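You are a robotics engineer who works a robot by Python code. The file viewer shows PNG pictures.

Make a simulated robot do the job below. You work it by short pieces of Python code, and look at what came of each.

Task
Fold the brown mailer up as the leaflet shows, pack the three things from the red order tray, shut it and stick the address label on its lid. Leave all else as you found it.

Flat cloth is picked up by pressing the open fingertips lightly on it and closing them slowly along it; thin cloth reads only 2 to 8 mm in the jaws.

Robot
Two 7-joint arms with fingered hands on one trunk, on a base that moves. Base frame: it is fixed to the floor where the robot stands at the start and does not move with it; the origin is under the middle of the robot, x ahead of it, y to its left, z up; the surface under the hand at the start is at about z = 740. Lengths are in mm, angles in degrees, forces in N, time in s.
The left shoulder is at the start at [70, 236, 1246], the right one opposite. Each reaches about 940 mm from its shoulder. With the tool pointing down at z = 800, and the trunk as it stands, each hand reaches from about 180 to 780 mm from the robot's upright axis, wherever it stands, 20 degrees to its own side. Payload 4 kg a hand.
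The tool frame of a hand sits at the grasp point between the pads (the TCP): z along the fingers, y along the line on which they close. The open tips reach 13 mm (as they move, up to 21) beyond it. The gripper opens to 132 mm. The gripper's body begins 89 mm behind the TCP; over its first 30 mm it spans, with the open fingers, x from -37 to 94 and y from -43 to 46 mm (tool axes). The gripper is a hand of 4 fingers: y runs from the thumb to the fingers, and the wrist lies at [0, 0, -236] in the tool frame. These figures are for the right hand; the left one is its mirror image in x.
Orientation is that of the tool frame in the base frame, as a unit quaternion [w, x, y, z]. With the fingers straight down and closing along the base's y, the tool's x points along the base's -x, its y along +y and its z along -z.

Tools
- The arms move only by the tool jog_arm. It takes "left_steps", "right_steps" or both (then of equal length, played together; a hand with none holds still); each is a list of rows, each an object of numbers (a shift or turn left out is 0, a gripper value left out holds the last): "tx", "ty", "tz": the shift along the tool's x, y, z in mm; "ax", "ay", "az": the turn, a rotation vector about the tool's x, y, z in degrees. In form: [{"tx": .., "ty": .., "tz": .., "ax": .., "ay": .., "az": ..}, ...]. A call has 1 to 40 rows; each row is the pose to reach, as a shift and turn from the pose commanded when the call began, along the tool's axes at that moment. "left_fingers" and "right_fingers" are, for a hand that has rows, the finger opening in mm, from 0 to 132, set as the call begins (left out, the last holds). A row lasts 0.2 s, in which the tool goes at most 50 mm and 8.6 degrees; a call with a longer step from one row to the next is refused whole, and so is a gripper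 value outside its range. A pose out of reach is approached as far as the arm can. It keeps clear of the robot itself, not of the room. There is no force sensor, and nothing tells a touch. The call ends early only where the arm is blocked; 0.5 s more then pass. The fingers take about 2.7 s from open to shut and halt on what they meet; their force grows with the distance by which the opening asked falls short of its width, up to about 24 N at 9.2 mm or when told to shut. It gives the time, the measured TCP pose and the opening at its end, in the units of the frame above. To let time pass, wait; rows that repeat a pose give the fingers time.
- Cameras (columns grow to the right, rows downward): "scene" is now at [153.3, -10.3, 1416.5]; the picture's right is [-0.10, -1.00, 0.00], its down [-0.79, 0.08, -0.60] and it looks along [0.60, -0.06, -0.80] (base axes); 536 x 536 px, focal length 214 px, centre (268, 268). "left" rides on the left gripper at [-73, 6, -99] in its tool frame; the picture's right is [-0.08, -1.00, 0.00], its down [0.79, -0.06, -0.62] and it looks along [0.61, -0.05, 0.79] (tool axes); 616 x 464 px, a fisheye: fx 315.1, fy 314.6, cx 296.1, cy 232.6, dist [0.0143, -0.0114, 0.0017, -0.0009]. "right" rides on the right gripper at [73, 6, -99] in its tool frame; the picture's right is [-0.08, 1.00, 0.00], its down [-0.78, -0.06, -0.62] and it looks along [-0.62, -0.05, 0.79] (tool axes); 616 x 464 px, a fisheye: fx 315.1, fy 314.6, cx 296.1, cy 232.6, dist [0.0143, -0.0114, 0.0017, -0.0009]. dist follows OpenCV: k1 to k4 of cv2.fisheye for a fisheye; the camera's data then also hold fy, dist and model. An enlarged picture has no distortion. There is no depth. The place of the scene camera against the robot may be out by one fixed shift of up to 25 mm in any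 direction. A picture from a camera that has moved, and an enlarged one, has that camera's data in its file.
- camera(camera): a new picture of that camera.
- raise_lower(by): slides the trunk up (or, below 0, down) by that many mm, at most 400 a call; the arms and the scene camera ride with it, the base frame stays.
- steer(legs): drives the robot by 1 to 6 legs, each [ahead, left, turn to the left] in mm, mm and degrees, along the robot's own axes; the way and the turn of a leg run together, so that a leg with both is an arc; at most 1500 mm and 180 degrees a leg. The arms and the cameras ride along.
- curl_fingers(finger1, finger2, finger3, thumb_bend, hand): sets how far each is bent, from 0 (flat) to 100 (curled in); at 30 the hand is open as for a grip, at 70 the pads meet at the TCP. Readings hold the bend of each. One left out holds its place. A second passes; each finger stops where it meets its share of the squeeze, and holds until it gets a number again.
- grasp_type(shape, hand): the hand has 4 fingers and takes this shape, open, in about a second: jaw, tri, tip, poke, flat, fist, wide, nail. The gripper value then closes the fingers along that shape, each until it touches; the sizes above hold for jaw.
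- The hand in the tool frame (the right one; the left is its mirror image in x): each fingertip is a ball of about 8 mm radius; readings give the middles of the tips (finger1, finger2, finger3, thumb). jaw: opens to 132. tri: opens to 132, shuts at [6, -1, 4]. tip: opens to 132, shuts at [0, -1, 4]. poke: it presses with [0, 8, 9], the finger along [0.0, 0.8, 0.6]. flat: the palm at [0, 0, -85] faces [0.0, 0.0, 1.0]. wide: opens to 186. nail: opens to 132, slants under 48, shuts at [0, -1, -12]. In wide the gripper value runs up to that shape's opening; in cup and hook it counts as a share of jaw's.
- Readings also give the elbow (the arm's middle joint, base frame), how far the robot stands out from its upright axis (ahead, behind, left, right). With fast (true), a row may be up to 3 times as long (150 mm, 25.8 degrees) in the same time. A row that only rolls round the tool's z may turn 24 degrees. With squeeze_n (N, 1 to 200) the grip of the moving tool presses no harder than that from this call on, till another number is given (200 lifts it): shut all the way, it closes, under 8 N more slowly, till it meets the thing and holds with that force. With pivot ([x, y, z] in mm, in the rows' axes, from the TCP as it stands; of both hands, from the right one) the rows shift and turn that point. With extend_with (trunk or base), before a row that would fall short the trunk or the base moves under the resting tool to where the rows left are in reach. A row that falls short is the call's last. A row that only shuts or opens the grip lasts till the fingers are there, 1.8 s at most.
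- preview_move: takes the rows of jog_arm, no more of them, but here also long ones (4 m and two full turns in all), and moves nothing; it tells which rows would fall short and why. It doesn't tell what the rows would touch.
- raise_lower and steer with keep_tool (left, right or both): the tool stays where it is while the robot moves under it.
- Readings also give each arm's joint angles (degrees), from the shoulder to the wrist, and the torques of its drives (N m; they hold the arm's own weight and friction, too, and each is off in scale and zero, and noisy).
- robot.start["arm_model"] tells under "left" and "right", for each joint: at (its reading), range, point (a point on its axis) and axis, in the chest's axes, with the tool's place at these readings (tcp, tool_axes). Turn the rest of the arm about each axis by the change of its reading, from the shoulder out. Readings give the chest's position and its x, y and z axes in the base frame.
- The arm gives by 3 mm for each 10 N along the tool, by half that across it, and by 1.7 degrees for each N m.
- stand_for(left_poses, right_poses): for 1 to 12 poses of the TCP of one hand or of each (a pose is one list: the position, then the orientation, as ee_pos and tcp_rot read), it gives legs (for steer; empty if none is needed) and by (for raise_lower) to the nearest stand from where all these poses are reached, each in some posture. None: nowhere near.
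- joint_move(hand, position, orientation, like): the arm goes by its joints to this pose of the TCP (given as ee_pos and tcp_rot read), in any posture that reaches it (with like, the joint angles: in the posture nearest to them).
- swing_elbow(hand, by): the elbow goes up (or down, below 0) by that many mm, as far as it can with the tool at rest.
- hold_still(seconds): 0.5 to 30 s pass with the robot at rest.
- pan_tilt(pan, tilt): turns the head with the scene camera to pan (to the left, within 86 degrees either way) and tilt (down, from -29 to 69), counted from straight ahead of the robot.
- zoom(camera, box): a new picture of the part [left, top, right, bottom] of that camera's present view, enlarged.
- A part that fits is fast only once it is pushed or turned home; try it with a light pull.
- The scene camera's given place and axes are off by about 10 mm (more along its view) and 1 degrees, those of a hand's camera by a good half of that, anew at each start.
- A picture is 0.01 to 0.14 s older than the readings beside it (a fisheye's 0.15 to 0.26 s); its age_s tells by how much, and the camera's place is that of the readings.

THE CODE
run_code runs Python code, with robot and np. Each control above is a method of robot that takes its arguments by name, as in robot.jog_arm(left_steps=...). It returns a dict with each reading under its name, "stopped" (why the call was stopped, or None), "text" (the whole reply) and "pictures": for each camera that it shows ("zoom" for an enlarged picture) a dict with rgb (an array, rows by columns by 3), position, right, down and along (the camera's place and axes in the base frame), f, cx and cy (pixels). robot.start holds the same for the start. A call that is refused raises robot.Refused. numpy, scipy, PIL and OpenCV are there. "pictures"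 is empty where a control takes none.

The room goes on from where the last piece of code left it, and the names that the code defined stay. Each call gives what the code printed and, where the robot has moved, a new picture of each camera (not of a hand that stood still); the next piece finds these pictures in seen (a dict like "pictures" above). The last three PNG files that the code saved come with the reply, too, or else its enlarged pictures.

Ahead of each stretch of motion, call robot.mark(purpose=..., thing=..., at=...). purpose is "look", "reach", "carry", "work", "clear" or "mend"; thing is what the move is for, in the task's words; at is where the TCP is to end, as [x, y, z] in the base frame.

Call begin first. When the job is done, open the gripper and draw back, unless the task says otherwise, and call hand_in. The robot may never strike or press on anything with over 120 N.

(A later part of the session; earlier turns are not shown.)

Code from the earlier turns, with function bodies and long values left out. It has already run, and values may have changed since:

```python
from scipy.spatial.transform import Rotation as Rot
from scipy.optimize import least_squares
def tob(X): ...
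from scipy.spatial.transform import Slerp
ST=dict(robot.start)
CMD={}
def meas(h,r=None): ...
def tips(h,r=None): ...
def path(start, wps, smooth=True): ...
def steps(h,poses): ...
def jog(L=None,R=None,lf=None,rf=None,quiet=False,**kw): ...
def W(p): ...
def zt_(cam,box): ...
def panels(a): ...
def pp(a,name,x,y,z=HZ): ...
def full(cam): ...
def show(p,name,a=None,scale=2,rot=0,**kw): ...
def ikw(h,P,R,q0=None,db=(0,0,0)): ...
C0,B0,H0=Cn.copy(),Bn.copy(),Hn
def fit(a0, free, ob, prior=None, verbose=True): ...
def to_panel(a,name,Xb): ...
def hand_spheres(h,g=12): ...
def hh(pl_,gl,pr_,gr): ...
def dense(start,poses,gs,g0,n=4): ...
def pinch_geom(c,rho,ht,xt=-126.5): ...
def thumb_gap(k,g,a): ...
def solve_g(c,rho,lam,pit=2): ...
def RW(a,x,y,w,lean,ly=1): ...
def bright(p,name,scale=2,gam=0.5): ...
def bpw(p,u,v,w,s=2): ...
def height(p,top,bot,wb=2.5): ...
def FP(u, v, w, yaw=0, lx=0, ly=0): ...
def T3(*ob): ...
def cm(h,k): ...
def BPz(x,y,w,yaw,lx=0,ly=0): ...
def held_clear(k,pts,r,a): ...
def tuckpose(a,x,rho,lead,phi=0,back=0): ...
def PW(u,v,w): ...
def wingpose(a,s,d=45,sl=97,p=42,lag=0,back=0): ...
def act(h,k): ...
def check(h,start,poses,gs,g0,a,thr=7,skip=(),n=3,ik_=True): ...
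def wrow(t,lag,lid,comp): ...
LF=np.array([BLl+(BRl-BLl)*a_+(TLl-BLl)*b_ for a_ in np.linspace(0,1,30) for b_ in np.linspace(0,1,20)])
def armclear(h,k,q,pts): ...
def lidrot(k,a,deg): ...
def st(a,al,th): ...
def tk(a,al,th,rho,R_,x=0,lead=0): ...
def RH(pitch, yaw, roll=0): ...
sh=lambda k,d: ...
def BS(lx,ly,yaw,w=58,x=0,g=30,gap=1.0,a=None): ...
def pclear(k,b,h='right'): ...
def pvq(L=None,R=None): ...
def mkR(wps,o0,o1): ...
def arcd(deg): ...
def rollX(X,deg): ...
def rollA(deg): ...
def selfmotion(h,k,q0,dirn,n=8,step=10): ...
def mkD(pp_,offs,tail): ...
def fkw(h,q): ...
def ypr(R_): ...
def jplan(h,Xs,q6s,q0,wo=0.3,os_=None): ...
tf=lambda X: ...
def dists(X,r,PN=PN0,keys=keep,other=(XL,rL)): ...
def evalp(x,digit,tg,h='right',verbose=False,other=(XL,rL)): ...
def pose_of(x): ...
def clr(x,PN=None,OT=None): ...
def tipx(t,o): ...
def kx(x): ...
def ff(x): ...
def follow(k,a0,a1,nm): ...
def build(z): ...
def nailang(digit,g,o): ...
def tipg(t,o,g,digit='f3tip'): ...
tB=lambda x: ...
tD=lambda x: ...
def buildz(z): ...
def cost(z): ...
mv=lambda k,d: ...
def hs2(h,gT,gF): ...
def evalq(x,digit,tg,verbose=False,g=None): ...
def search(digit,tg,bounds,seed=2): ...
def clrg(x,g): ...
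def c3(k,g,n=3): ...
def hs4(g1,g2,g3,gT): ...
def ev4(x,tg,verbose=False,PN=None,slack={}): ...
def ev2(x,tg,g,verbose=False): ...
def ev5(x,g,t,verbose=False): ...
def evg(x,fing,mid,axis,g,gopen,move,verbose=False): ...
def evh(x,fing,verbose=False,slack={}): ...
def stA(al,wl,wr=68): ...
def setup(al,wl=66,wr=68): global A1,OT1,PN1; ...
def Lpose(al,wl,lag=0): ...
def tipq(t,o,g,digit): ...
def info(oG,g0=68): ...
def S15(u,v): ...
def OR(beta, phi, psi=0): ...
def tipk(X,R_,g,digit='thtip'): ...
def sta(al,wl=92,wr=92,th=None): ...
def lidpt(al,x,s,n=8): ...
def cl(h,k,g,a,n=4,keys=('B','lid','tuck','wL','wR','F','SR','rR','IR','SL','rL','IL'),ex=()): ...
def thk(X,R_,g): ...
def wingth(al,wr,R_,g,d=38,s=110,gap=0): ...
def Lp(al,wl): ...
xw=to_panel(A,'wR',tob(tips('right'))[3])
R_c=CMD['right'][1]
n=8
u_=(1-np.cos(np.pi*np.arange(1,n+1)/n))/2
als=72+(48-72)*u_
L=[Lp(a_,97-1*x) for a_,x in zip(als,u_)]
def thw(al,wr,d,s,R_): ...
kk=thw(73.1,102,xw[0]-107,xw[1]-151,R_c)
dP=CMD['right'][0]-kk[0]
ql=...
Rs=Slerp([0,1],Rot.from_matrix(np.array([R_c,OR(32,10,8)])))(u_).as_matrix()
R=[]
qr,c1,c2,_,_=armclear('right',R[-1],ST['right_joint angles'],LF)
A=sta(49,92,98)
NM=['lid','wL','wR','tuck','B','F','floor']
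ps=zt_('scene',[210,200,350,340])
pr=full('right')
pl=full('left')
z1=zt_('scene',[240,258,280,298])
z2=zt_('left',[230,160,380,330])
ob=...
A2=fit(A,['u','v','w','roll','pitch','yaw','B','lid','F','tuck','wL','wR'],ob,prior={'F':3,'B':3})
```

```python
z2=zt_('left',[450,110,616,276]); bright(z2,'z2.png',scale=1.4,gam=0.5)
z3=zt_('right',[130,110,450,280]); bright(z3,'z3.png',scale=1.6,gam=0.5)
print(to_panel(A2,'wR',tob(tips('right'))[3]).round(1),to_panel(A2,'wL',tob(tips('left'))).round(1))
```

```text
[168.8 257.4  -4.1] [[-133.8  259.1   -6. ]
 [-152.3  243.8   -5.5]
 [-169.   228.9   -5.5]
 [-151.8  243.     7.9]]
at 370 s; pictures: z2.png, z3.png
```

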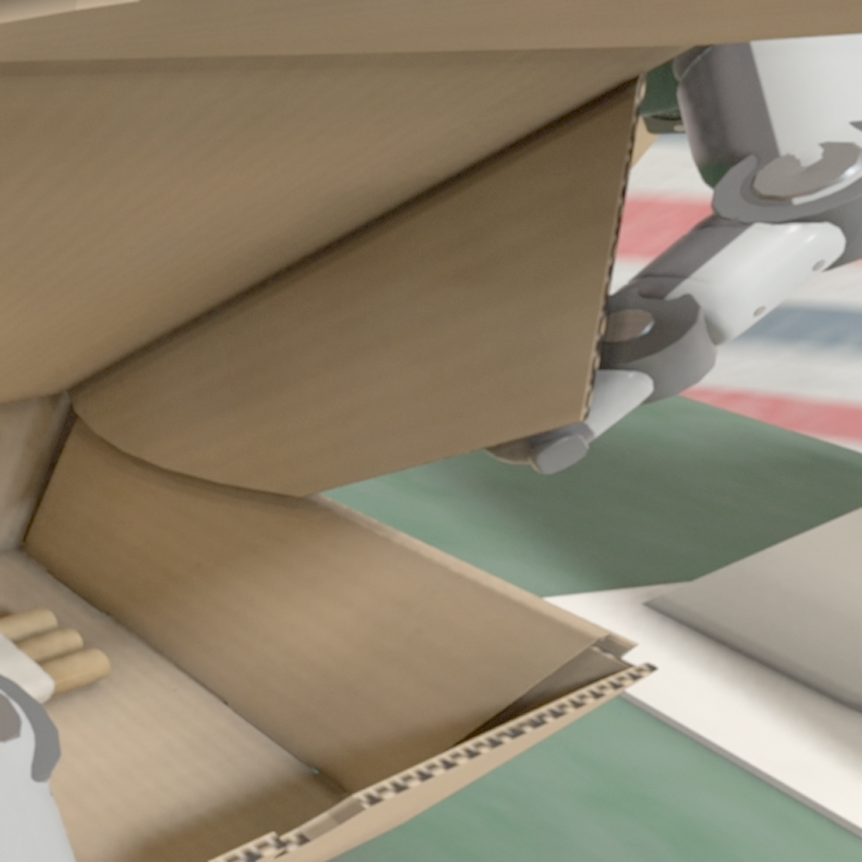

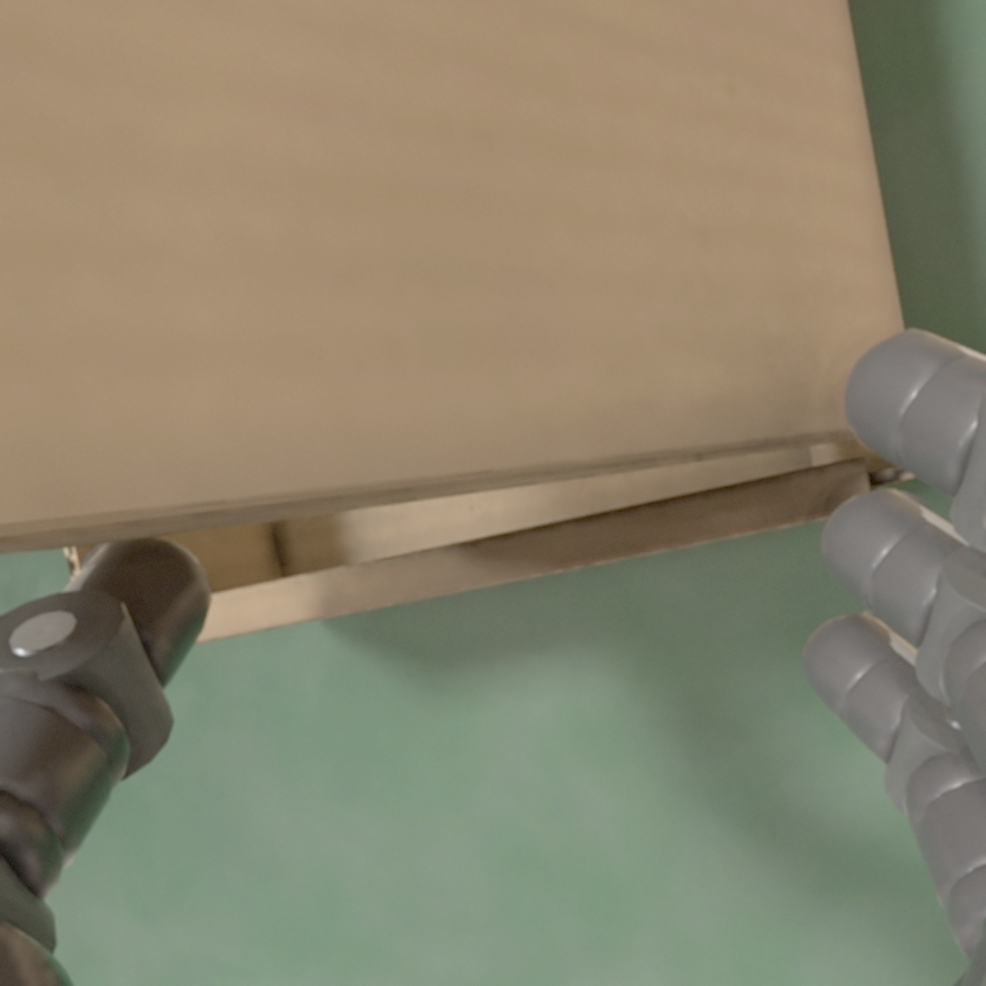

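```python
A=dict(A2); Tb=panels(dict(A,roll=0))['floor'][0][:3,:3]
S,nm=hand_spheres('left','poke'); 
for s_,n_ in zip(S.round(0),nm):
    if n_[0] in 'ft': print(n_,s_.tolist(),end='; ')
print(); S,nm=hand_spheres('left',4)
for s_,n_ in zip(S.round(0),nm):
    if n_[:2] in ('f2','th') or n_ in ('cam','sidebox','wrist','neck'): print(n_,s_.tolist(),end='; ')
```

```text
f1ctip [-23.0, 10.0, -30.0, 8.0]; f1c0 [-23.0, 15.0, -29.0, 8.0]; f1c0 [-23.0, 20.0, -27.0, 9.0]; f1c0 [-23.0, 26.0, -26.0, 9.0]; f1c1 [-23.0, 31.0, -24.0, 10.0]; f1c1 [-23.0, 37.0, -29.0, 10.0]; f1c1 [-23.0, 43.0, -34.0, 10.0]; f1c1 [-23.0, 49.0, -40.0, 10.0]; f1c2 [-23.0, 55.0, -45.0, 10.0]; f1c2 [-23.0, 50.0, -56.0, 11.0]; f1c2 [-23.0, 46.0, -68.0, 11.0]; f1c2 [-23.0, 41.0, -79.0, 11.0]; f2ctip [-0.0, 10.0, -30.0, 8.0]; f2c0 [-0.0, 15.0, -29.0, 8.0]; f2c0 [-0.0, 20.0, -27.0, 9.0]; f2c0 [-0.0, 26.0, -26.0, 9.0]; f2c1 [-0.0, 31.0, -24.0, 10.0]; f2c1 [-0.0, 37.0, -29.0, 10.0]; f2c1 [-0.0, 43.0, -34.0, 10.0]; f2c1 [-0.0, 49.0, -40.0, 10.0]; f2c2 [-0.0, 55.0, -45.0, 10.0]; f2c2 [-0.0, 50.0, -56.0, 11.0]; f2c2 [-0.0, 46.0, -68.0, 11.0]; f2c2 [-0.0, 41.0, -79.0, 11.0]; f3ctip [23.0, 10.0, -30.0, 8.0]; f3c0 [23.0, 15.0, -29.0, 8.0]; f3c0 [23.0, 20.0, -27.0, 9.0]; f3c0 [23.0, 26.0, -26.0, 9.0]; f3c1 [23.0, 31.0, -24.0, 10.0]; f3c1 [23.0, 37.0, -29.0, 10.0]; f3c1 [23.0, 43.0, -34.0, 10.0]; f3c1 [23.0, 49.0, -40.0, 10.0]; f3c2 [23.0, 55.0, -45.0, 10.0]; f3c2 [23.0, 50.0, -56.0, 11.0]; f3c2 [23.0, 46.0, -68.0, 11.0]; f3c2 [23.0, 41.0, -79.0, 11.0]; thtip [-0.0, 2.0, 4.0, 9.0]; th0 [-0.0, -2.0, 1.0, 9.0]; th0 [-0.0, -6.0, -3.0, 10.0]; th0 [-0.0, -10.0, -7.0, 10.0]; th1 [-0.0, -14.0, -11.0, 10.0]; th1 [-0.0, -17.0, -19.0, 11.0]; th1 [-0.0, -20.0, -27.0, 11.0]; th1 [-0.0, -24.0, -35.0, 12.0]; th2 [-0.0, -27.0, -43.0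, 12.0]; th2 [-0.0, -29.0, -54.0, 12.0]; th2 [-0.0, -30.0, -66.0, 12.0]; th2 [-0.0, -32.0, -77.0, 13.0]; 
f2tip [-0.0, 10.0, 5.0, 8.0]; f20 [-0.0, 14.0, 1.0, 8.0]; f20 [-0.0, 18.0, -4.0, 9.0]; f20 [-0.0, 22.0, -8.0, 9.0]; f21 [-0.0, 26.0, -13.0, 10.0]; f21 [-0.0, 30.0, -20.0, 10.0]; f21 [-0.0, 33.0, -28.0, 10.0]; f21 [-0.0, 36.0, -36.0, 10.0]; f22 [-0.0, 39.0, -44.0, 10.0]; f22 [-0.0, 38.0, -55.0, 11.0]; f22 [-0.0, 38.0, -67.0, 11.0]; f22 [-0.0, 37.0, -78.0, 11.0]; thtip [-0.0, -11.0, 3.0, 9.0]; th0 [-0.0, -15.0, -1.0, 9.0]; th0 [-0.0, -18.0, -5.0, 10.0]; th0 [-0.0, -22.0, -9.0, 10.0]; th1 [-0.0, -26.0, -14.0, 10.0]; th1 [-0.0, -30.0, -22.0, 11.0]; th1 [-0.0, -34.0, -30.0, 11.0]; th1 [-0.0, -39.0, -38.0, 12.0]; th2 [-0.0, -43.0, -46.0, 12.0]; th2 [-0.0, -41.0, -56.0, 12.0]; th2 [-0.0, -38.0, -67.0, 12.0]; th2 [-0.0, -36.0, -77.0, 13.0]; neck [-0.0, 0.0, -150.0, 42.0]; neck [-0.0, 0.0, -175.0, 42.0]; wrist [-0.0, 0.0, -200.0, 52.0]; wrist [-0.0, 0.0, -240.0, 52.0]; wrist [-0.0, 0.0, -280.0, 52.0]; cam [-78.0, 6.0, -103.0, 17.0]; cam [-65.0, 6.0, -125.0, 11.0]; cam [-50.0, 6.0, -142.0, 11.0]; sidebox [48.0, 0.0, -110.0, 15.0]; sidebox [48.0, 0.0, -132.0, 15.0]; def hand_spheres(h,g=12):
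    if (h,g) in _cache: return _cache[h,g]
    a,nm=_hs('right',12 if isinstance(g,str) else g)
    if isinstance(g,str):
        keep=[i for i,n in enumerate(nm) if n[0] not in 'ft']; S=[tuple(a[i])+(nm[i],) for i in keep]
        if g=='poke':
            for x,n in ((23,'f1'),(0,'f2'),(-23,'f3')): S+=chain_s(x,[(9.5,-30.5),(31,-24),(55,-45),(36,-90)],[8,9.5,10.5,11],n+'c')
            S+=chain_s(0,[(2.5,4.4),(-14,-11),(-27,-43),(-34,-88)],[9,10.5,12,13],'th')
        a=np.array([s[:4] for s in S],float); nm=[s[4] for s in S]
    a=a.copy()
    if h=='left': a[:,0]*=-1
    _cache[h,g]=(a,nm); return a,nm

at 370 s; pictures: none, as the robot has not moved
```

```python
AF=dict(A,roll=0,pitch=0,w=0.3,u=55.5,v=193,yaw=12.2)
def stb(al,th=None,a=None): 
    a=a or AF; return dict(a,lid=180-a['B']-al,wL=89,wR=89,tuck=a['tuck'] if th is None else th)
def spanpose(al,xt=-8,s=100,beta=35,psi=3,zf=62,gap=0,a=None,g=None):
    b=stb(al,a=a); Xt=pp(b,'lid',xt,151+s,-9)
    def pose(x):
        R_=OR(beta,x[0],psi); gg=x[1] if g is None else g; S,nm=hs2('right',gg,gg); P=W(Xt)-R_@S[nm.index('thtip'),:3]
        return (P,R_),to_panel(b,'B',tob(P+R_@S[nm.index('f3tip'),:3]))
    def f(x):
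        k,X=pose(x); return [X[1]-76-zf,X[2]+8+gap]
    x=least_squares(f,[20,95.],diff_step=1e-3).x; k,X=pose(x); return k,x,X
qr=ST['right_joint angles']
for al in (30,24,18,10,0):
    k,x,X=spanpose(al); qr,c1,c2,_,_=armclear('right',k,qr,LF); print(al,x.round(1),X.round(1),np.round(qr).astype(int).tolist(),c1,c2,cl('right',k,x[1],stb(al,90),4,ex=('thtip','f3tip')))
```

```text
30 [32.  98.3] [ 16.9 138.   -8. ] [83, 4, -147, 26, -29, 89, 158] 151 210 [(1, 'B', 'f30'), (4, 'lid', 'th0'), (40, 'tuck', 'th0'), (58, 'IR', 'f32')]
24 [26.7 97.6] [ 16.9 138.   -8. ] [85, 7, -139, 33, -47, 78, 141] 147 195 [(1, 'B', 'f30'), (4, 'lid', 'th0'), (40, 'tuck', 'th0'), (57, 'wR', 'f32')]
18 [21.4 96.9] [ 16.9 138.   -8. ] [85, 12, -126, 40, -58, 64, 130] 136 179 [(1, 'B', 'f30'), (3, 'lid', 'f30'), (40, 'tuck', 'th0'), (57, 'wR', 'f32')]
10 [14.3 95.6] [ 16.8 138.   -8. ] [83, 22, -110, 52, -61, 45, 126] 112 156 [(0, 'B', 'f30'), (2, 'lid', 'f30'), (40, 'tuck', 'th0'), (56, 'wR', 'f32')]
0 [ 5.3 93.8] [ 16.7 138.   -8. ] [78, 31, -98, 66, -59, 29, 125] 88 130 [(-2, 'B', 'f30'), (0, 'lid', 'f30'), (40, 'tuck', 'th0'), (53, 'F', 'th0')]
at 370 s; pictures: none, as the robot has not moved
```

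```python
for beta,psi,s,zf in [(45,10,90,66),(45,18,90,66),(52,12,90,66),(52,20,90,66),(45,25,90,66),(45,18,75,66),(38,22,85,67)]:
    qr=ST['right_joint angles']; print(beta,psi,s)
    for al in (30,18,0):
        k,x,X=spanpose(al,xt=-25,s=s,beta=beta,psi=psi,zf=zf); qr,c1,c2,el,wr=armclear('right',k,qr,LF); print('   ',al,x.round(1),X.round(1),np.round(qr).astype(int).tolist(),c1,c2,cl('right',k,x[1],stb(al,90),2,ex=('thtip','f3tip','th0')))
```

```text
45 10 90
    30 [28.5 88.9] [  9.3 142.   -8. ] [82, 13, -122, 35, -55, 69, 140] 118 162 [(1, 'B', 'f30'), (3, 'lid', 'f30')]
    18 [17.9 88.2] [  9.2 142.   -8. ] [78, 26, -100, 53, -60, 44, 132] 85 128 [(0, 'B', 'f30'), (1, 'lid', 'f30')]
    0 [ 1.8 86.2] [  8.9 142.   -8. ] [66, 38, -82, 72, -54, 23, 125] 55 84 [(-2, 'B', 'f30'), (-1, 'lid', 'f30')]
45 18 90
    30 [28.5 94.9] [ 25.1 142.   -8. ] [81, 20, -107, 44, -63, 51, 141] 102 145 [(0, 'B', 'f30'), (1, 'lid', 'f30')]
    18 [17.9 94.2] [ 24.9 142.   -8. ] [74, 32, -90, 62, -60, 32, 139] 71 111 [(-1, 'B', 'f30'), (-1, 'lid', 'f30')]
    0 [ 1.8 92.2] [ 24.3 142.   -8. ] [59, 41, -72, 78, -54, 14, 131] 55 72 [(-4, 'B', 'f30'), (-3, 'lid', 'f30')]
52 12 90
    30 [27.5 89.4] [ 10.8 142.   -8. ] [78, 20, -108, 41, -59, 60, 136] 83 126 [(0, 'B', 'f30'), (2, 'lid', 'f30')]
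    18 [16.9 88.7] [ 10.7 142.   -8. ] [72, 31, -91, 57, -58, 41, 132] 54 94 [(-1, 'B', 'f30'), (0, 'lid', 'f30')]
    0 [ 0.8 86.7] [ 10.3 142.   -8. ] [59, 40, -75, 72, -52, 25, 122] 39 55 [(-4, 'B', 'f30'), (-3, 'lid', 'f31')]
52 20 90
    30 [27.5 95.7] [ 26.8 142.   -8. ] [75, 29, -93, 52, -62, 42, 142] 66 107 [(-1, 'B', 'f30'), (-1, 'lid', 'f30')]
    18 [16.9 95. ] [ 26.6 142.   -8. ] [66, 37, -80, 66, -58, 29, 138] 44 75 [(-3, 'B', 'f30'), (-2, 'lid', 'f30')]
    0 [ 0.8 92.9] [ 26. 142.  -8.] [50, 43, -63, 79, -51, 16, 127] 40 43 [(-6, 'B', 'f30'), (-6, 'lid', 'f31')]
45 25 90
    30 [ 28.5 102.5] [ 40.4 142.   -8. ] [79, 27, -97, 53, -64, 38, 148] 90 134 [(-1, 'B', 'f30'), (-1, 'lid', 'f30')]
    18 [ 17.9 101.7] [ 40.1 142.   -8. ] [70, 36, -82, 69, -60, 22, 146] 64 101 [(-3, 'B', 'f30'), (-3, 'lid', 'f30')]
    0 [ 1.8 99.6] [ 39.3 142.   -8. ] [52, 43, -64, 83, -54, 6, 134] 57 67 [(-6, 'B', 'f30'), (-6, 'lid', 'f30')]
45 18 75
    30 [28.2 79.2] [ 20. 142.  -8.] [81, 18, -108, 41, -62, 53, 141] 106 150 [(1, 'B', 'f30'), (3, 'lid', 'f30')]
    18 [17.9 78.5] [ 19.9 142.   -8. ] [74, 30, -91, 59, -60, 33, 139] 74 117 [(0, 'B', 'f30'), (1, 'lid', 'f30')]
    0 [ 2.1 76.6] [ 19.3 142.   -8. ] [60, 40, -73, 76, -54, 15, 130] 55 77 [(-3, 'B', 'f30'), (-1, 'lid', 'f30')]
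38 22 85
    30 [29.  94.1] [ 33.6 143.   -8. ] [84, 16, -113, 42, -65, 51, 145] 131 175 [(0, 'B', 'f30'), (1, 'lid', 'f30')]
    18 [18.5 93.6] [ 33.4 143.   -8. ] [78, 29, -94, 62, -63, 28, 145] 95 142 [(-1, 'B', 'f30'), (0, 'lid', 'f30')]
    0 [ 2.5 91.8] [ 32.8 143.   -8. ] [62, 40, -75, 80, -57, 7, 138] 71 102 [(-3, 'B', 'f30'), (-3, 'lid', 'f30')]
at 370 s; pictures: none, as the robot has not moved
```

```python
Tb=panels(AF)['floor'][0][:3,:3]
def onlid(a,x,s,n,R_,g): return cm('right',tipk(pp(a,'lid',x,151+s,-n),R_,g))
b49=stb(49); k0=CMD['right']
p1=mv(k0,(17,4,3)); p2=onlid(b49,130,100,8,OR(32,13,10),93); p3=onlid(b49,85,94,34,OR(37,18,13),93); p4=onlid(b49,10,90,32,OR(43,23,17),93); p5=onlid(b49,-20,90,19,OR(45,25,18),93)
R=path(k0,[(*p1,2),(*p2,3),(*p3,2),(*p4,2),(*p5,2)])
qr=ST['right_joint angles']
for k in R:
    qr,c1,c2,_,_=armclear('right',k,qr,LF); ka=act('right',k)
    print(tf(tob(k[0])),np.round(qr).astype(int).tolist(),cl('right',ka,93,b49,2),cl('right',ka,93,A,1),c1,c2,hh(meas('left'),4,ka,93)[2])
print(steps('right',R),pvq(None,R))
```

```text
[133.8  18.7 109. ] [88, 39, -111, 63, -62, 40, 122] [(2, 'wR', 'thtip'), (14, 'lid', 'f1tip')] [(7, 'wR', 'thtip')] 47 58 196
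[140.7  23.7 110.8] [89, 38, -113, 60, -63, 42, 120] [(9, 'wR', 'thtip'), (22, 'lid', 'f1tip')] [(14, 'wR', 'thtip')] 49 59 203
[146.6  39.8 117.9] [90, 33, -118, 53, -63, 48, 119] [(14, 'wR', 'thtip'), (30, 'B', 'f2tip')] [(19, 'wR', 'thtip')] 63 74 212
[150.5  63.1 129.6] [92, 26, -126, 43, -61, 59, 119] [(18, 'wR', 'thtip'), (20, 'lid', 'thtip')] [(21, 'wR', 'thtip')] 86 99 220
[145.9  79.  139. ] [92, 21, -133, 37, -57, 66, 124] [(14, 'wR', 'thtip'), (15, 'lid', 'thtip')] [(17, 'wR', 'thtip')] 102 120 220
[128.4  88.9 145. ] [92, 18, -136, 34, -53, 71, 130] [(12, 'lid', 'thtip'), (14, 'wR', 'thtip')] [(10, 'lid', 'thtip')] 111 134 206
[104.2 100.4 148.4] [90, 16, -137, 31, -48, 75, 138] [(25, 'lid', 'thtip'), (32, 'wR', 'thtip')] [(22, 'lid', 'thtip')] 119 151 189
[ 67.6 103.4 146.6] [89, 15, -131, 32, -51, 72, 140] [(28, 'lid', 'thtip'), (55, 'tuck', 'th1')] [(26, 'lid', 'thtip')] 125 164 157
[ 33.   98.4 142.4] [87, 16, -121, 35, -57, 65, 140] [(23, 'lid', 'thtip'), (52, 'tuck', 'th1')] [(22, 'lid', 'thtip')] 127 168 123
[ 14.5  93.3 138.2] [86, 17, -115, 37, -60, 60, 140] [(17, 'lid', 'thtip'), (46, 'B', 'f3tip')] [(16, 'lid', 'thtip')] 127 170 105
[  3.7  87.3 133.3] [84, 18, -111, 40, -62, 56, 140] [(10, 'lid', 'thtip'), (37, 'B', 'f3tip')] [(9, 'lid', 'thtip')] 122 166 92
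(np.float64(36.8), np.float64(3.9)) every row is in reach
at 370 s; pictures: scene
```

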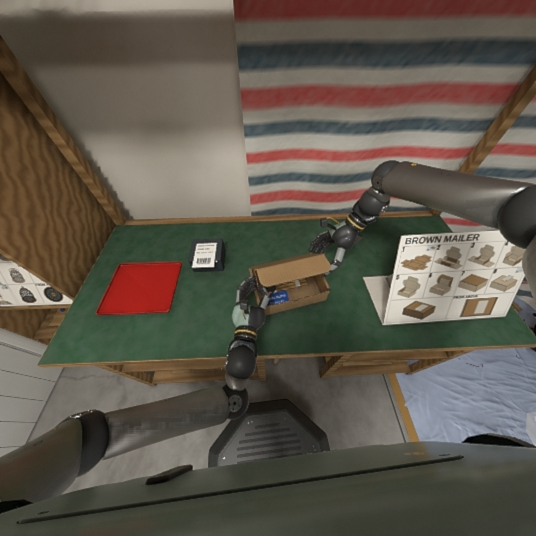

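```python
p1=mv(k0,(19,4,3)); p2=onlid(b49,133,106,12,OR(33,8,14),93); p3=onlid(b49,85,100,35,OR(38,11,18),93); p4=onlid(b49,10,93,31,OR(43,18,19),93); p5=onlid(b49,-20,90,18,OR(45,24,19),93)
R=path(k0,[(*p1,2),(*p2,3),(*p3,2),(*p4,2),(*p5,2)])
qr=ST['right_joint angles']; out=[]
for k in R:
    qr,c1,c2,_,_=armclear('right',k,qr,LF); ka=act('right',k); out.append((round(qr[3]),cl('right',ka,93,b49,1)[0][0],cl('right',ka,93,A,1)[0][0],c1,c2))
print(out,steps('right',R))
robot.mark(purpose='reach',thing='lid: hold it down',at=R[-1][0].tolist())
r=jog(None,R)
ps=zt_('scene',[210,200,350,340]); show(ps,'s.png',b49,scale=2,names=NM)
pr=full('right'); show(pr,'r.png',b49,scale=1.5,names=NM)
pl=full('left'); show(pl,'l.png',b49,scale=1.5,names=NM)
```

```text
[(63, 3, 8, 46, 57), (60, 11, 16, 49, 58), (57, 16, 20, 60, 67), (51, 20, 24, 79, 86), (50, 19, 21, 93, 100), (49, 16, 14, 97, 111), (48, 26, 23, 102, 124), (47, 28, 26, 109, 143), (47, 22, 21, 111, 153), (45, 16, 15, 116, 159), (43, 9, 8, 117, 161)] (np.float64(38.7), np.float64(3.6))
right tcp [ 35.4 275.5 139.8] err [-4.2 -1.6  2.6] rot err [ 0.4 -0.4  0.1] open 92.1 q [82, 22, -99, 45, -68, 44, 138] 
    tips [[21.6, 330.9, 127.2], [39.7, 323.6, 116.0], [57.0, 315.9, 102.9], [25.5, 223.6, 157.8]] bend [42.0, 42.0, 42.0, 42.0]
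at 373 s; pictures: scene, right, s.png, r.png, l.png
```

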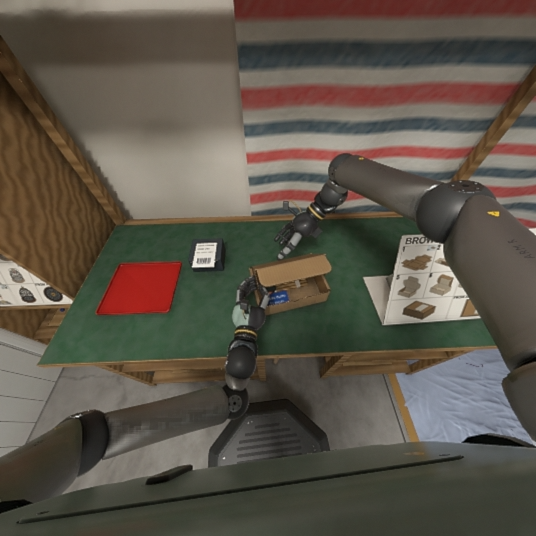

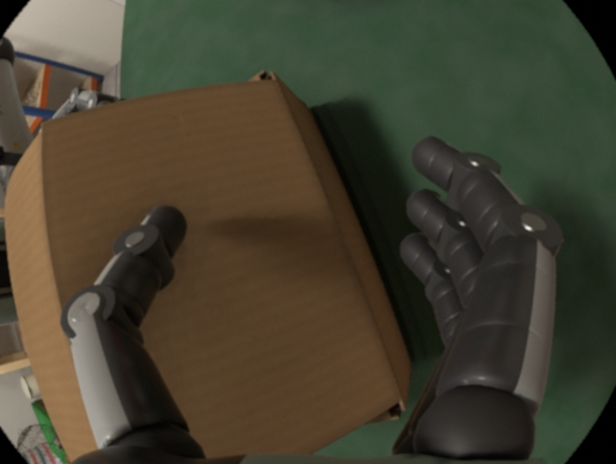

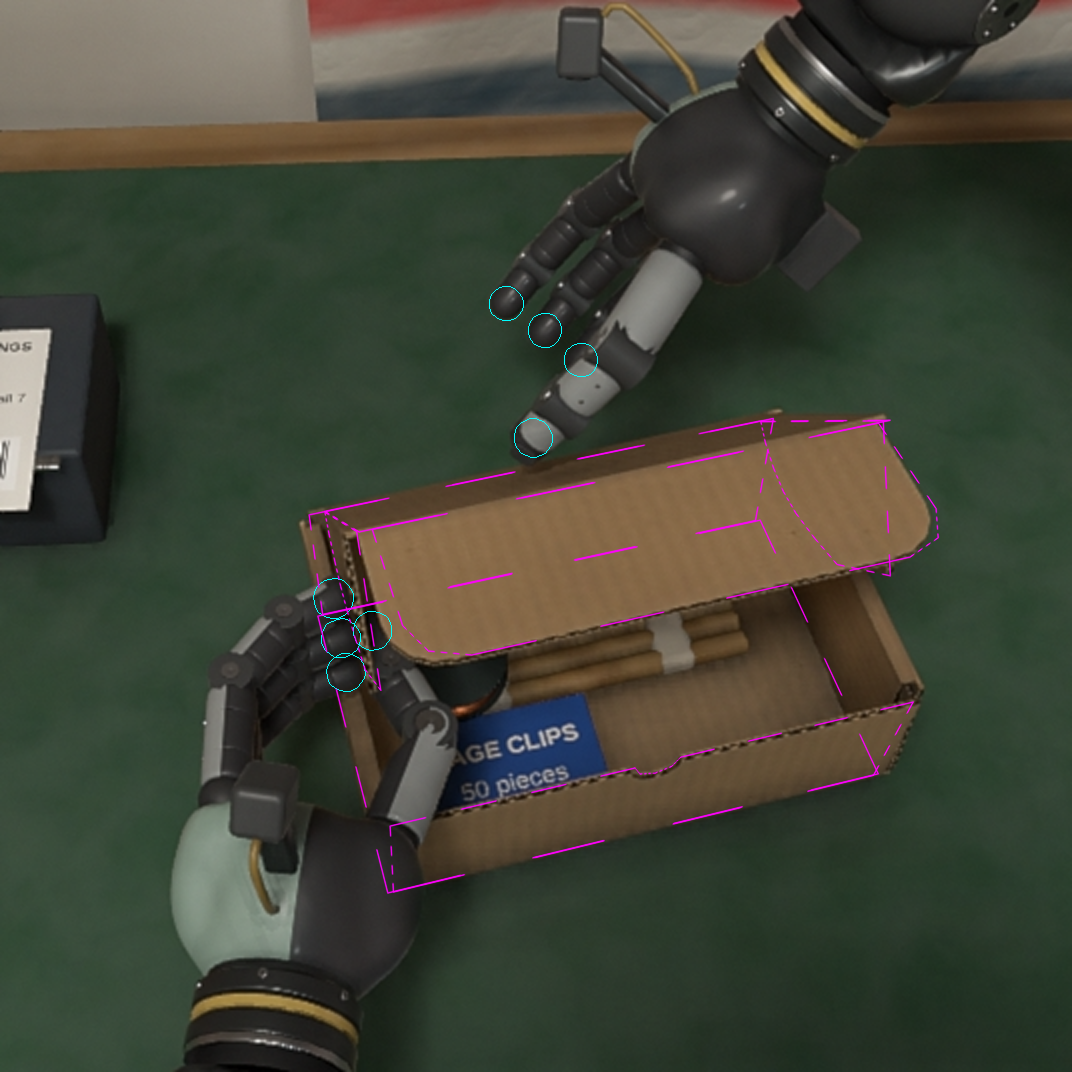

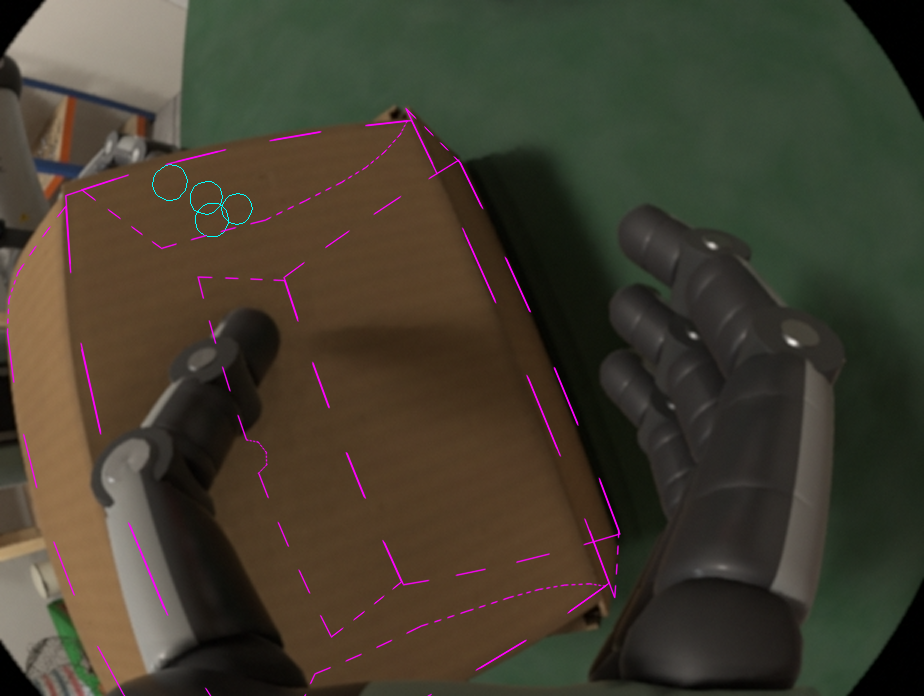

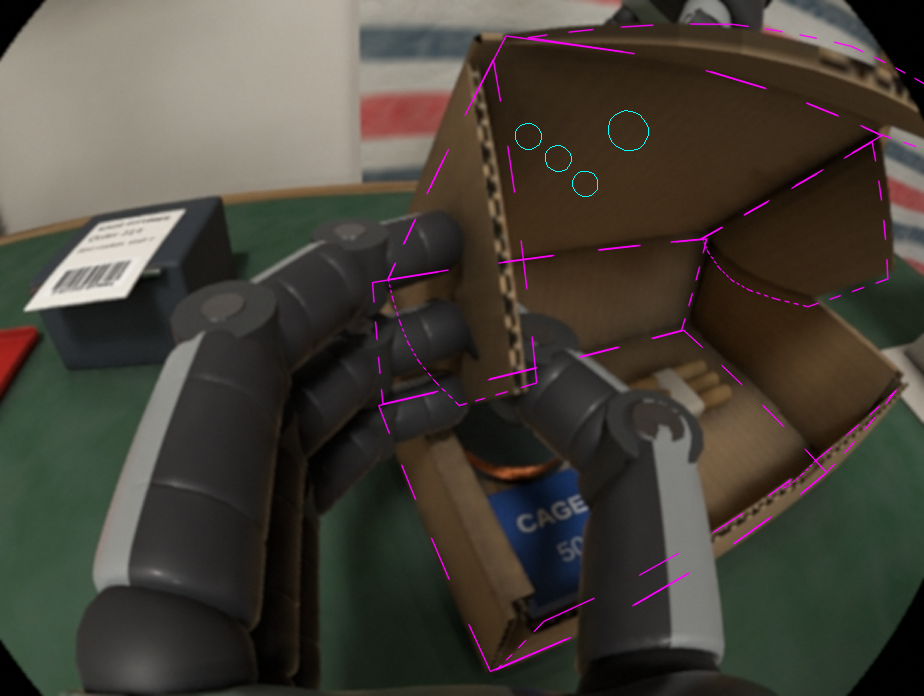

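```python
ob=[(ps,2,'F',114.5,-150.5,915,704),(ps,2,'floor',114.5,-76,885,773),
    (ps,2,'lid',-107,300,347,536),(ps,2,'lid',107,300,884,416),(ps,2,'B',114.5,151,778,410),(ps,2,'B',-114.5,151,309,516),
    (ps,2,'tuck',82,370,905,560),
    (pl,1.5,'wL',-172.5,271,521,390),(pl,1.5,'lid',-107,300,478,38),(pl,1.5,'wR',172.5,271,891,277),(pl,1.5,'wR',172.5,215,819,302),(pl,1.5,'B',107,151,706,237),(pl,1.5,'F',114.5,-150.5,905,385),(pl,1.5,'floor',-114.5,-76,497,669),
    (pr,1.5,'lid',-107,300,65,184),(pr,1.5,'B',-114.5,151,405,109),(pr,1.5,'B',114.5,151,606,610),(pr,1.5,'floor',114.5,76,617,543),(pr,1.5,'floor',-114.5,76,464,163)]
A=fit(A,['u','v','w','roll','pitch','yaw','B','lid','F','tuck','wL','wR'],ob,prior={'F':3,'B':3}); print('alpha',180-A['B']-A['lid'])
print(to_panel(A,'lid',tob(tips('right'))).round(1))
show(pr,'r.png',A,scale=1.5,names=NM)
```

```text
{'u': 57.5, 'v': 192.5, 'w': 3.1, 'roll': -1.9, 'pitch': 0.2, 'yaw': 11.4, 'B': 85.8, 'lid': 45.2, 'F': 85.5, 'tuck': 41.0, 'wL': 88.2, 'wR': 90.5} res [0.8, 2.9, 0.1, 1.1, 1.9, 0.5, 1.8, 0.1, 1.5, 3.4, 3.6, 3.2, 0.7, 0.9, 1.4, 0.8, 1.0, 2.2, 2.2]
alpha 49.0
[[ -3.7 146.4 -76.2]
 [ 12.2 144.6 -60.4]
 [ 27.1 141.6 -43.3]
 [-20.  239.5 -17. ]]
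at 373 s; pictures: r.png
```

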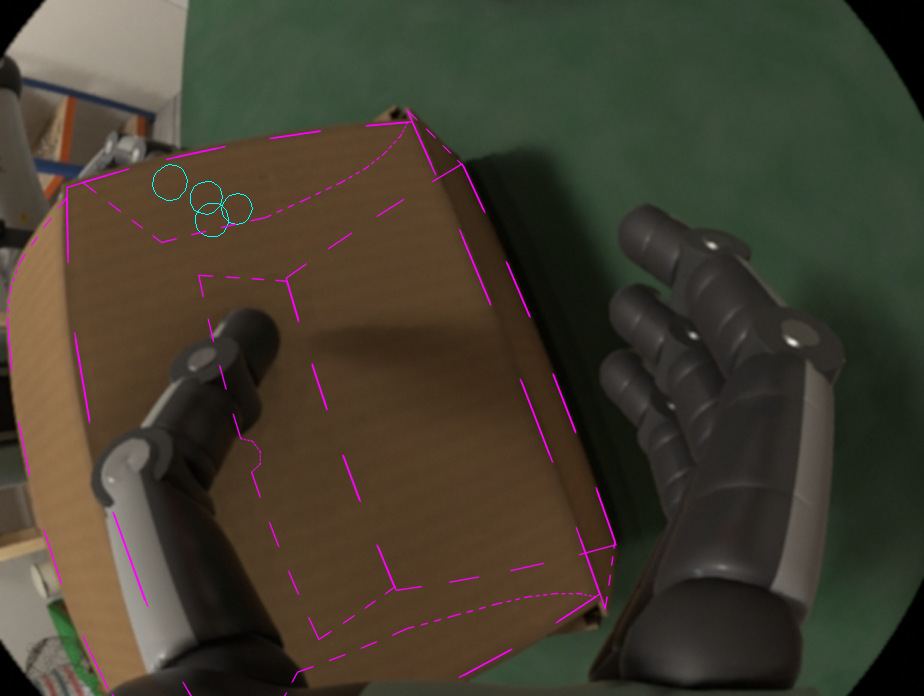

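```python
Tl=panels(A)['lid'][0][:3,:3]
k1=sh(CMD['right'],Tl@np.array([0,1.5,10.5])+np.array([0,0,-1.]))
robot.mark(purpose='work',thing='lid: hold it down',at=k1[0].tolist())
r=jog(None,path(CMD['right'],[(*k1,3)]))
print(to_panel(A,'lid',tob(tips('right')))[3].round(1))
robot.mark(purpose='clear',thing='left wing',at=CMD['left'][0].tolist())
r=jog([CMD['left']],None,lf=26)
ps=zt_('scene',[210,200,350,340]); show(ps,'s.png',b49,scale=2,names=NM)
pr=full('right'); show(pr,'r.png',b49,scale=1.5,names=NM)
pl=full('left'); show(pl,'l.png',b49,scale=1.5,names=NM)
```

```text
right tcp [ 36.8 268.2 131.1] err [-4.8 -0.2  0.7] rot err [ 0.6 -0.5  0.2] open 92.0 q [81, 24, -97, 48, -68, 42, 138] 
    tips [[22.9, 323.6, 118.7], [41.0, 316.4, 107.5], [58.3, 308.8, 94.4], [26.4, 216.6, 148.8]] bend [42.0, 42.0, 42.0, 42.0]
[-20.8 237.5  -5.8]
left tcp [-56.4 154.6 116.1] err [-4.2  2.6 -2. ] rot err [-0.1  0.2 -0.2] open 27.0 q [17, 22, -86, 98, 70, -14, 106] 
    tips [[-76.3, 161.9, 139.3], [-75.7, 162.7, 117.3], [-78.3, 161.6, 93.5], [-33.8, 154.4, 115.8]] bend [62.0, 62.0, 61.0, 62.0]
at 375 s; pictures: scene, right, left, s.png, r.png, l.png
```

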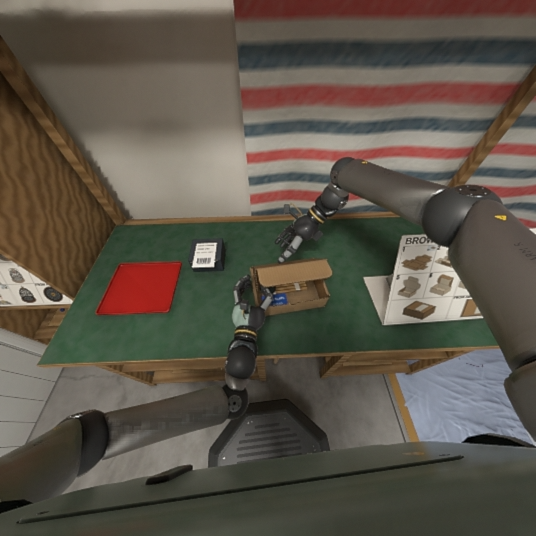

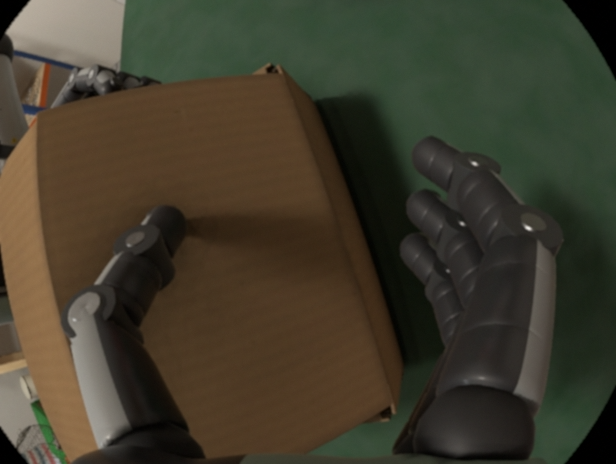

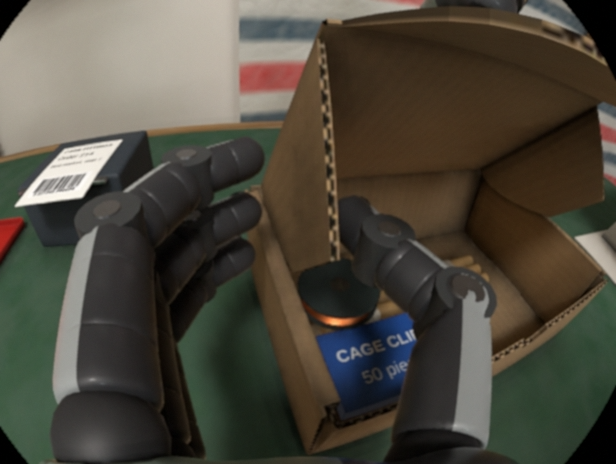

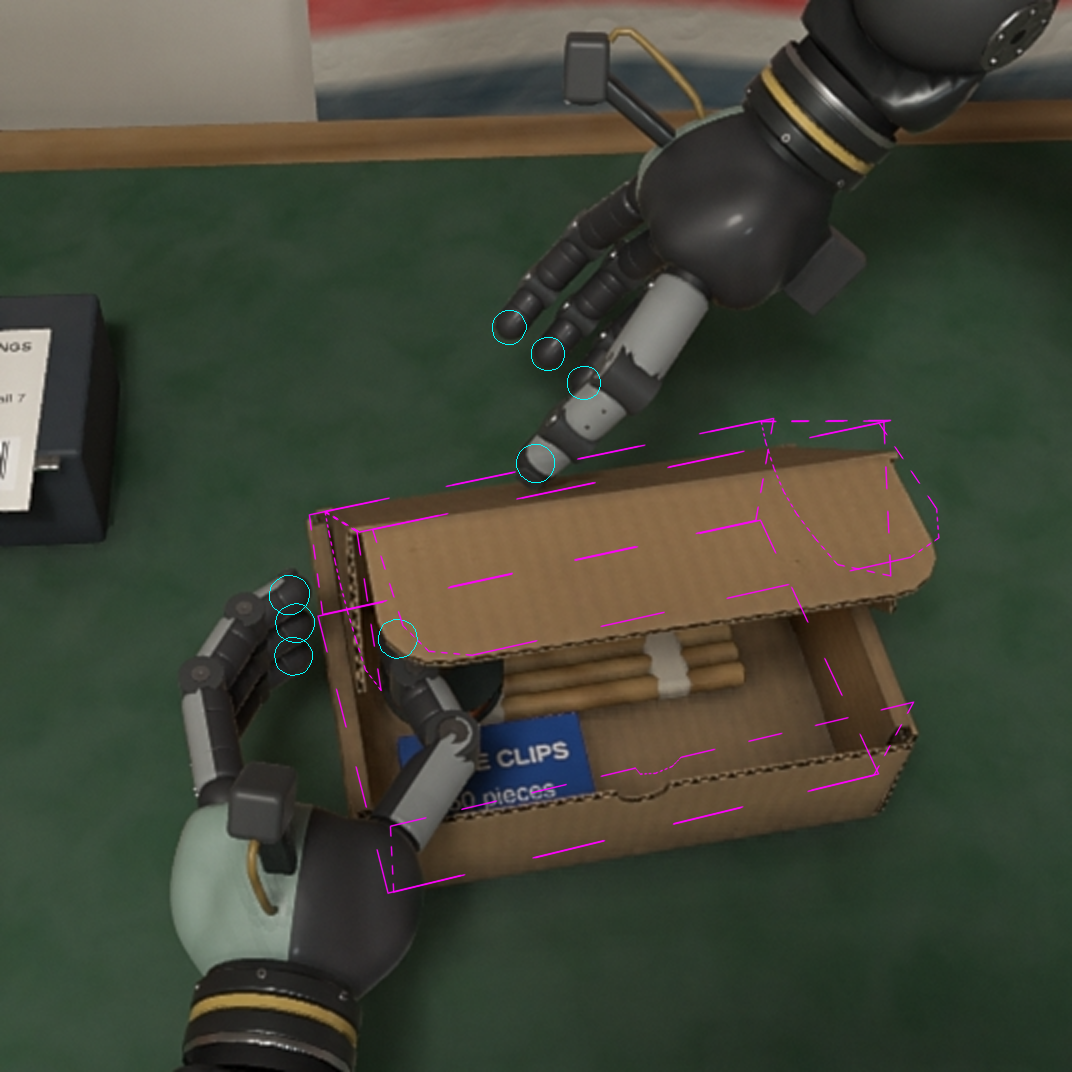

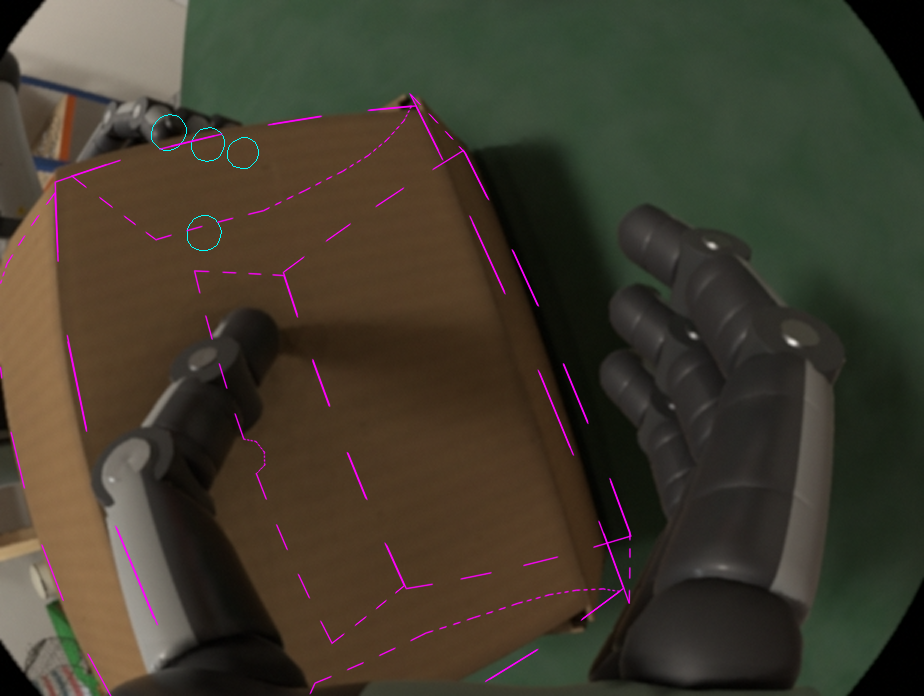

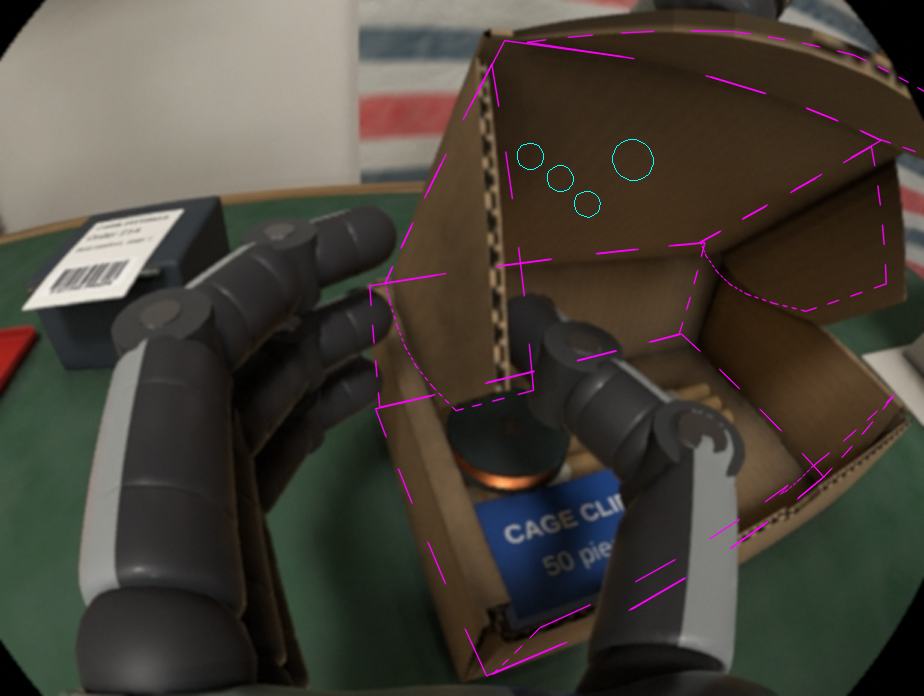

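```python
ob=[(ps,2,'F',114.5,-150.5,908,745),(ps,2,'floor',114.5,-76,875,813),(ps,2,'F',-10,-150.5,616,791),(ps,2,'F',10,-150.5,670,786),
    (ps,2,'lid',-107,300,353,530),(ps,2,'lid',107,300,892,454),(ps,2,'B',114.5,151,790,446),(ps,2,'B',-114.5,151,317,513),
    (ps,2,'tuck',82,370,900,596),(ps,2,'wL',-172.5,271,361,690),(ps,2,'wR',172.5,271,892,610),
    (pl,1.5,'wL',-172.5,271,503,388),(pl,1.5,'lid',-107,300,488,34),(pl,1.5,'wR',172.5,271,906,298),(pl,1.5,'wR',172.5,215,828,323),(pl,1.5,'B',107,151,721,257),(pl,1.5,'F',114.5,-150.5,908,420),(pl,1.5,'floor',-114.5,-76,472,676),
    (pr,1.5,'lid',-107,300,57,171),(pr,1.5,'B',-114.5,151,418,99),(pr,1.5,'B',114.5,151,589,616),(pr,1.5,'floor',114.5,76,602,553),(pr,1.5,'floor',-114.5,76,473,150)]
A=fit(dict(A,roll=0,pitch=0,w=0.3),['u','v','yaw','B','lid','F','tuck','wL','wR'],ob,prior={'F':3,'B':3}); print('alpha',180-A['B']-A['lid'])
A3=fit(A,['u','v','w','roll','pitch','yaw','B','lid','F','tuck','wL','wR'],ob,prior={'F':3,'B':3})
AF=dict(A); Tb=panels(A)['floor'][0][:3,:3]
print(to_panel(A,'lid',tob(tips('right'))).round(1)); print(tf(tob(tips('left'))))
```

```text
{'u': 54.5, 'v': 185.1, 'yaw': 7.5, 'B': 85.9, 'lid': 44.5, 'F': 84.9, 'tuck': 43.0, 'wL': 87.9, 'wR': 88.2} res [0.8, 3.2, 1.5, 2.0, 1.6, 2.3, 2.2, 0.9, 0.2, 0.5, 0.7, 0.5, 0.7, 2.0, 3.3, 2.2, 2.3, 1.1, 1.2, 1.6, 1.7, 4.2, 4.6]
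alpha 49.599999999999994
{'u': 55.1, 'v': 185.4, 'w': -1.0, 'roll': -0.2, 'pitch': 0.4, 'yaw': 7.5, 'B': 85.7, 'lid': 44.0, 'F': 85.7, 'tuck': 43.7, 'wL': 87.8, 'wR': 88.5} res [0.6, 2.8, 1.5, 1.9, 1.8, 2.4, 2.5, 0.8, 0.6, 0.5, 0.9, 0.6, 1.2, 1.7, 3.1, 1.8, 2.2, 0.7, 0.4, 1.5, 1.9, 3.7, 5.1]
[[-13.6 144.1 -71.6]
 [  3.4 141.8 -57. ]
 [ 19.5 138.2 -41.1]
 [-23.9 236.5 -10.5]]
[[-132.7   -5.9  139. ]
 [-132.    -5.2  117. ]
 [-134.7   -6.    93.2]
 [ -91.5  -18.9  115.5]]
at 375 s; pictures: none, as the robot has not moved
```

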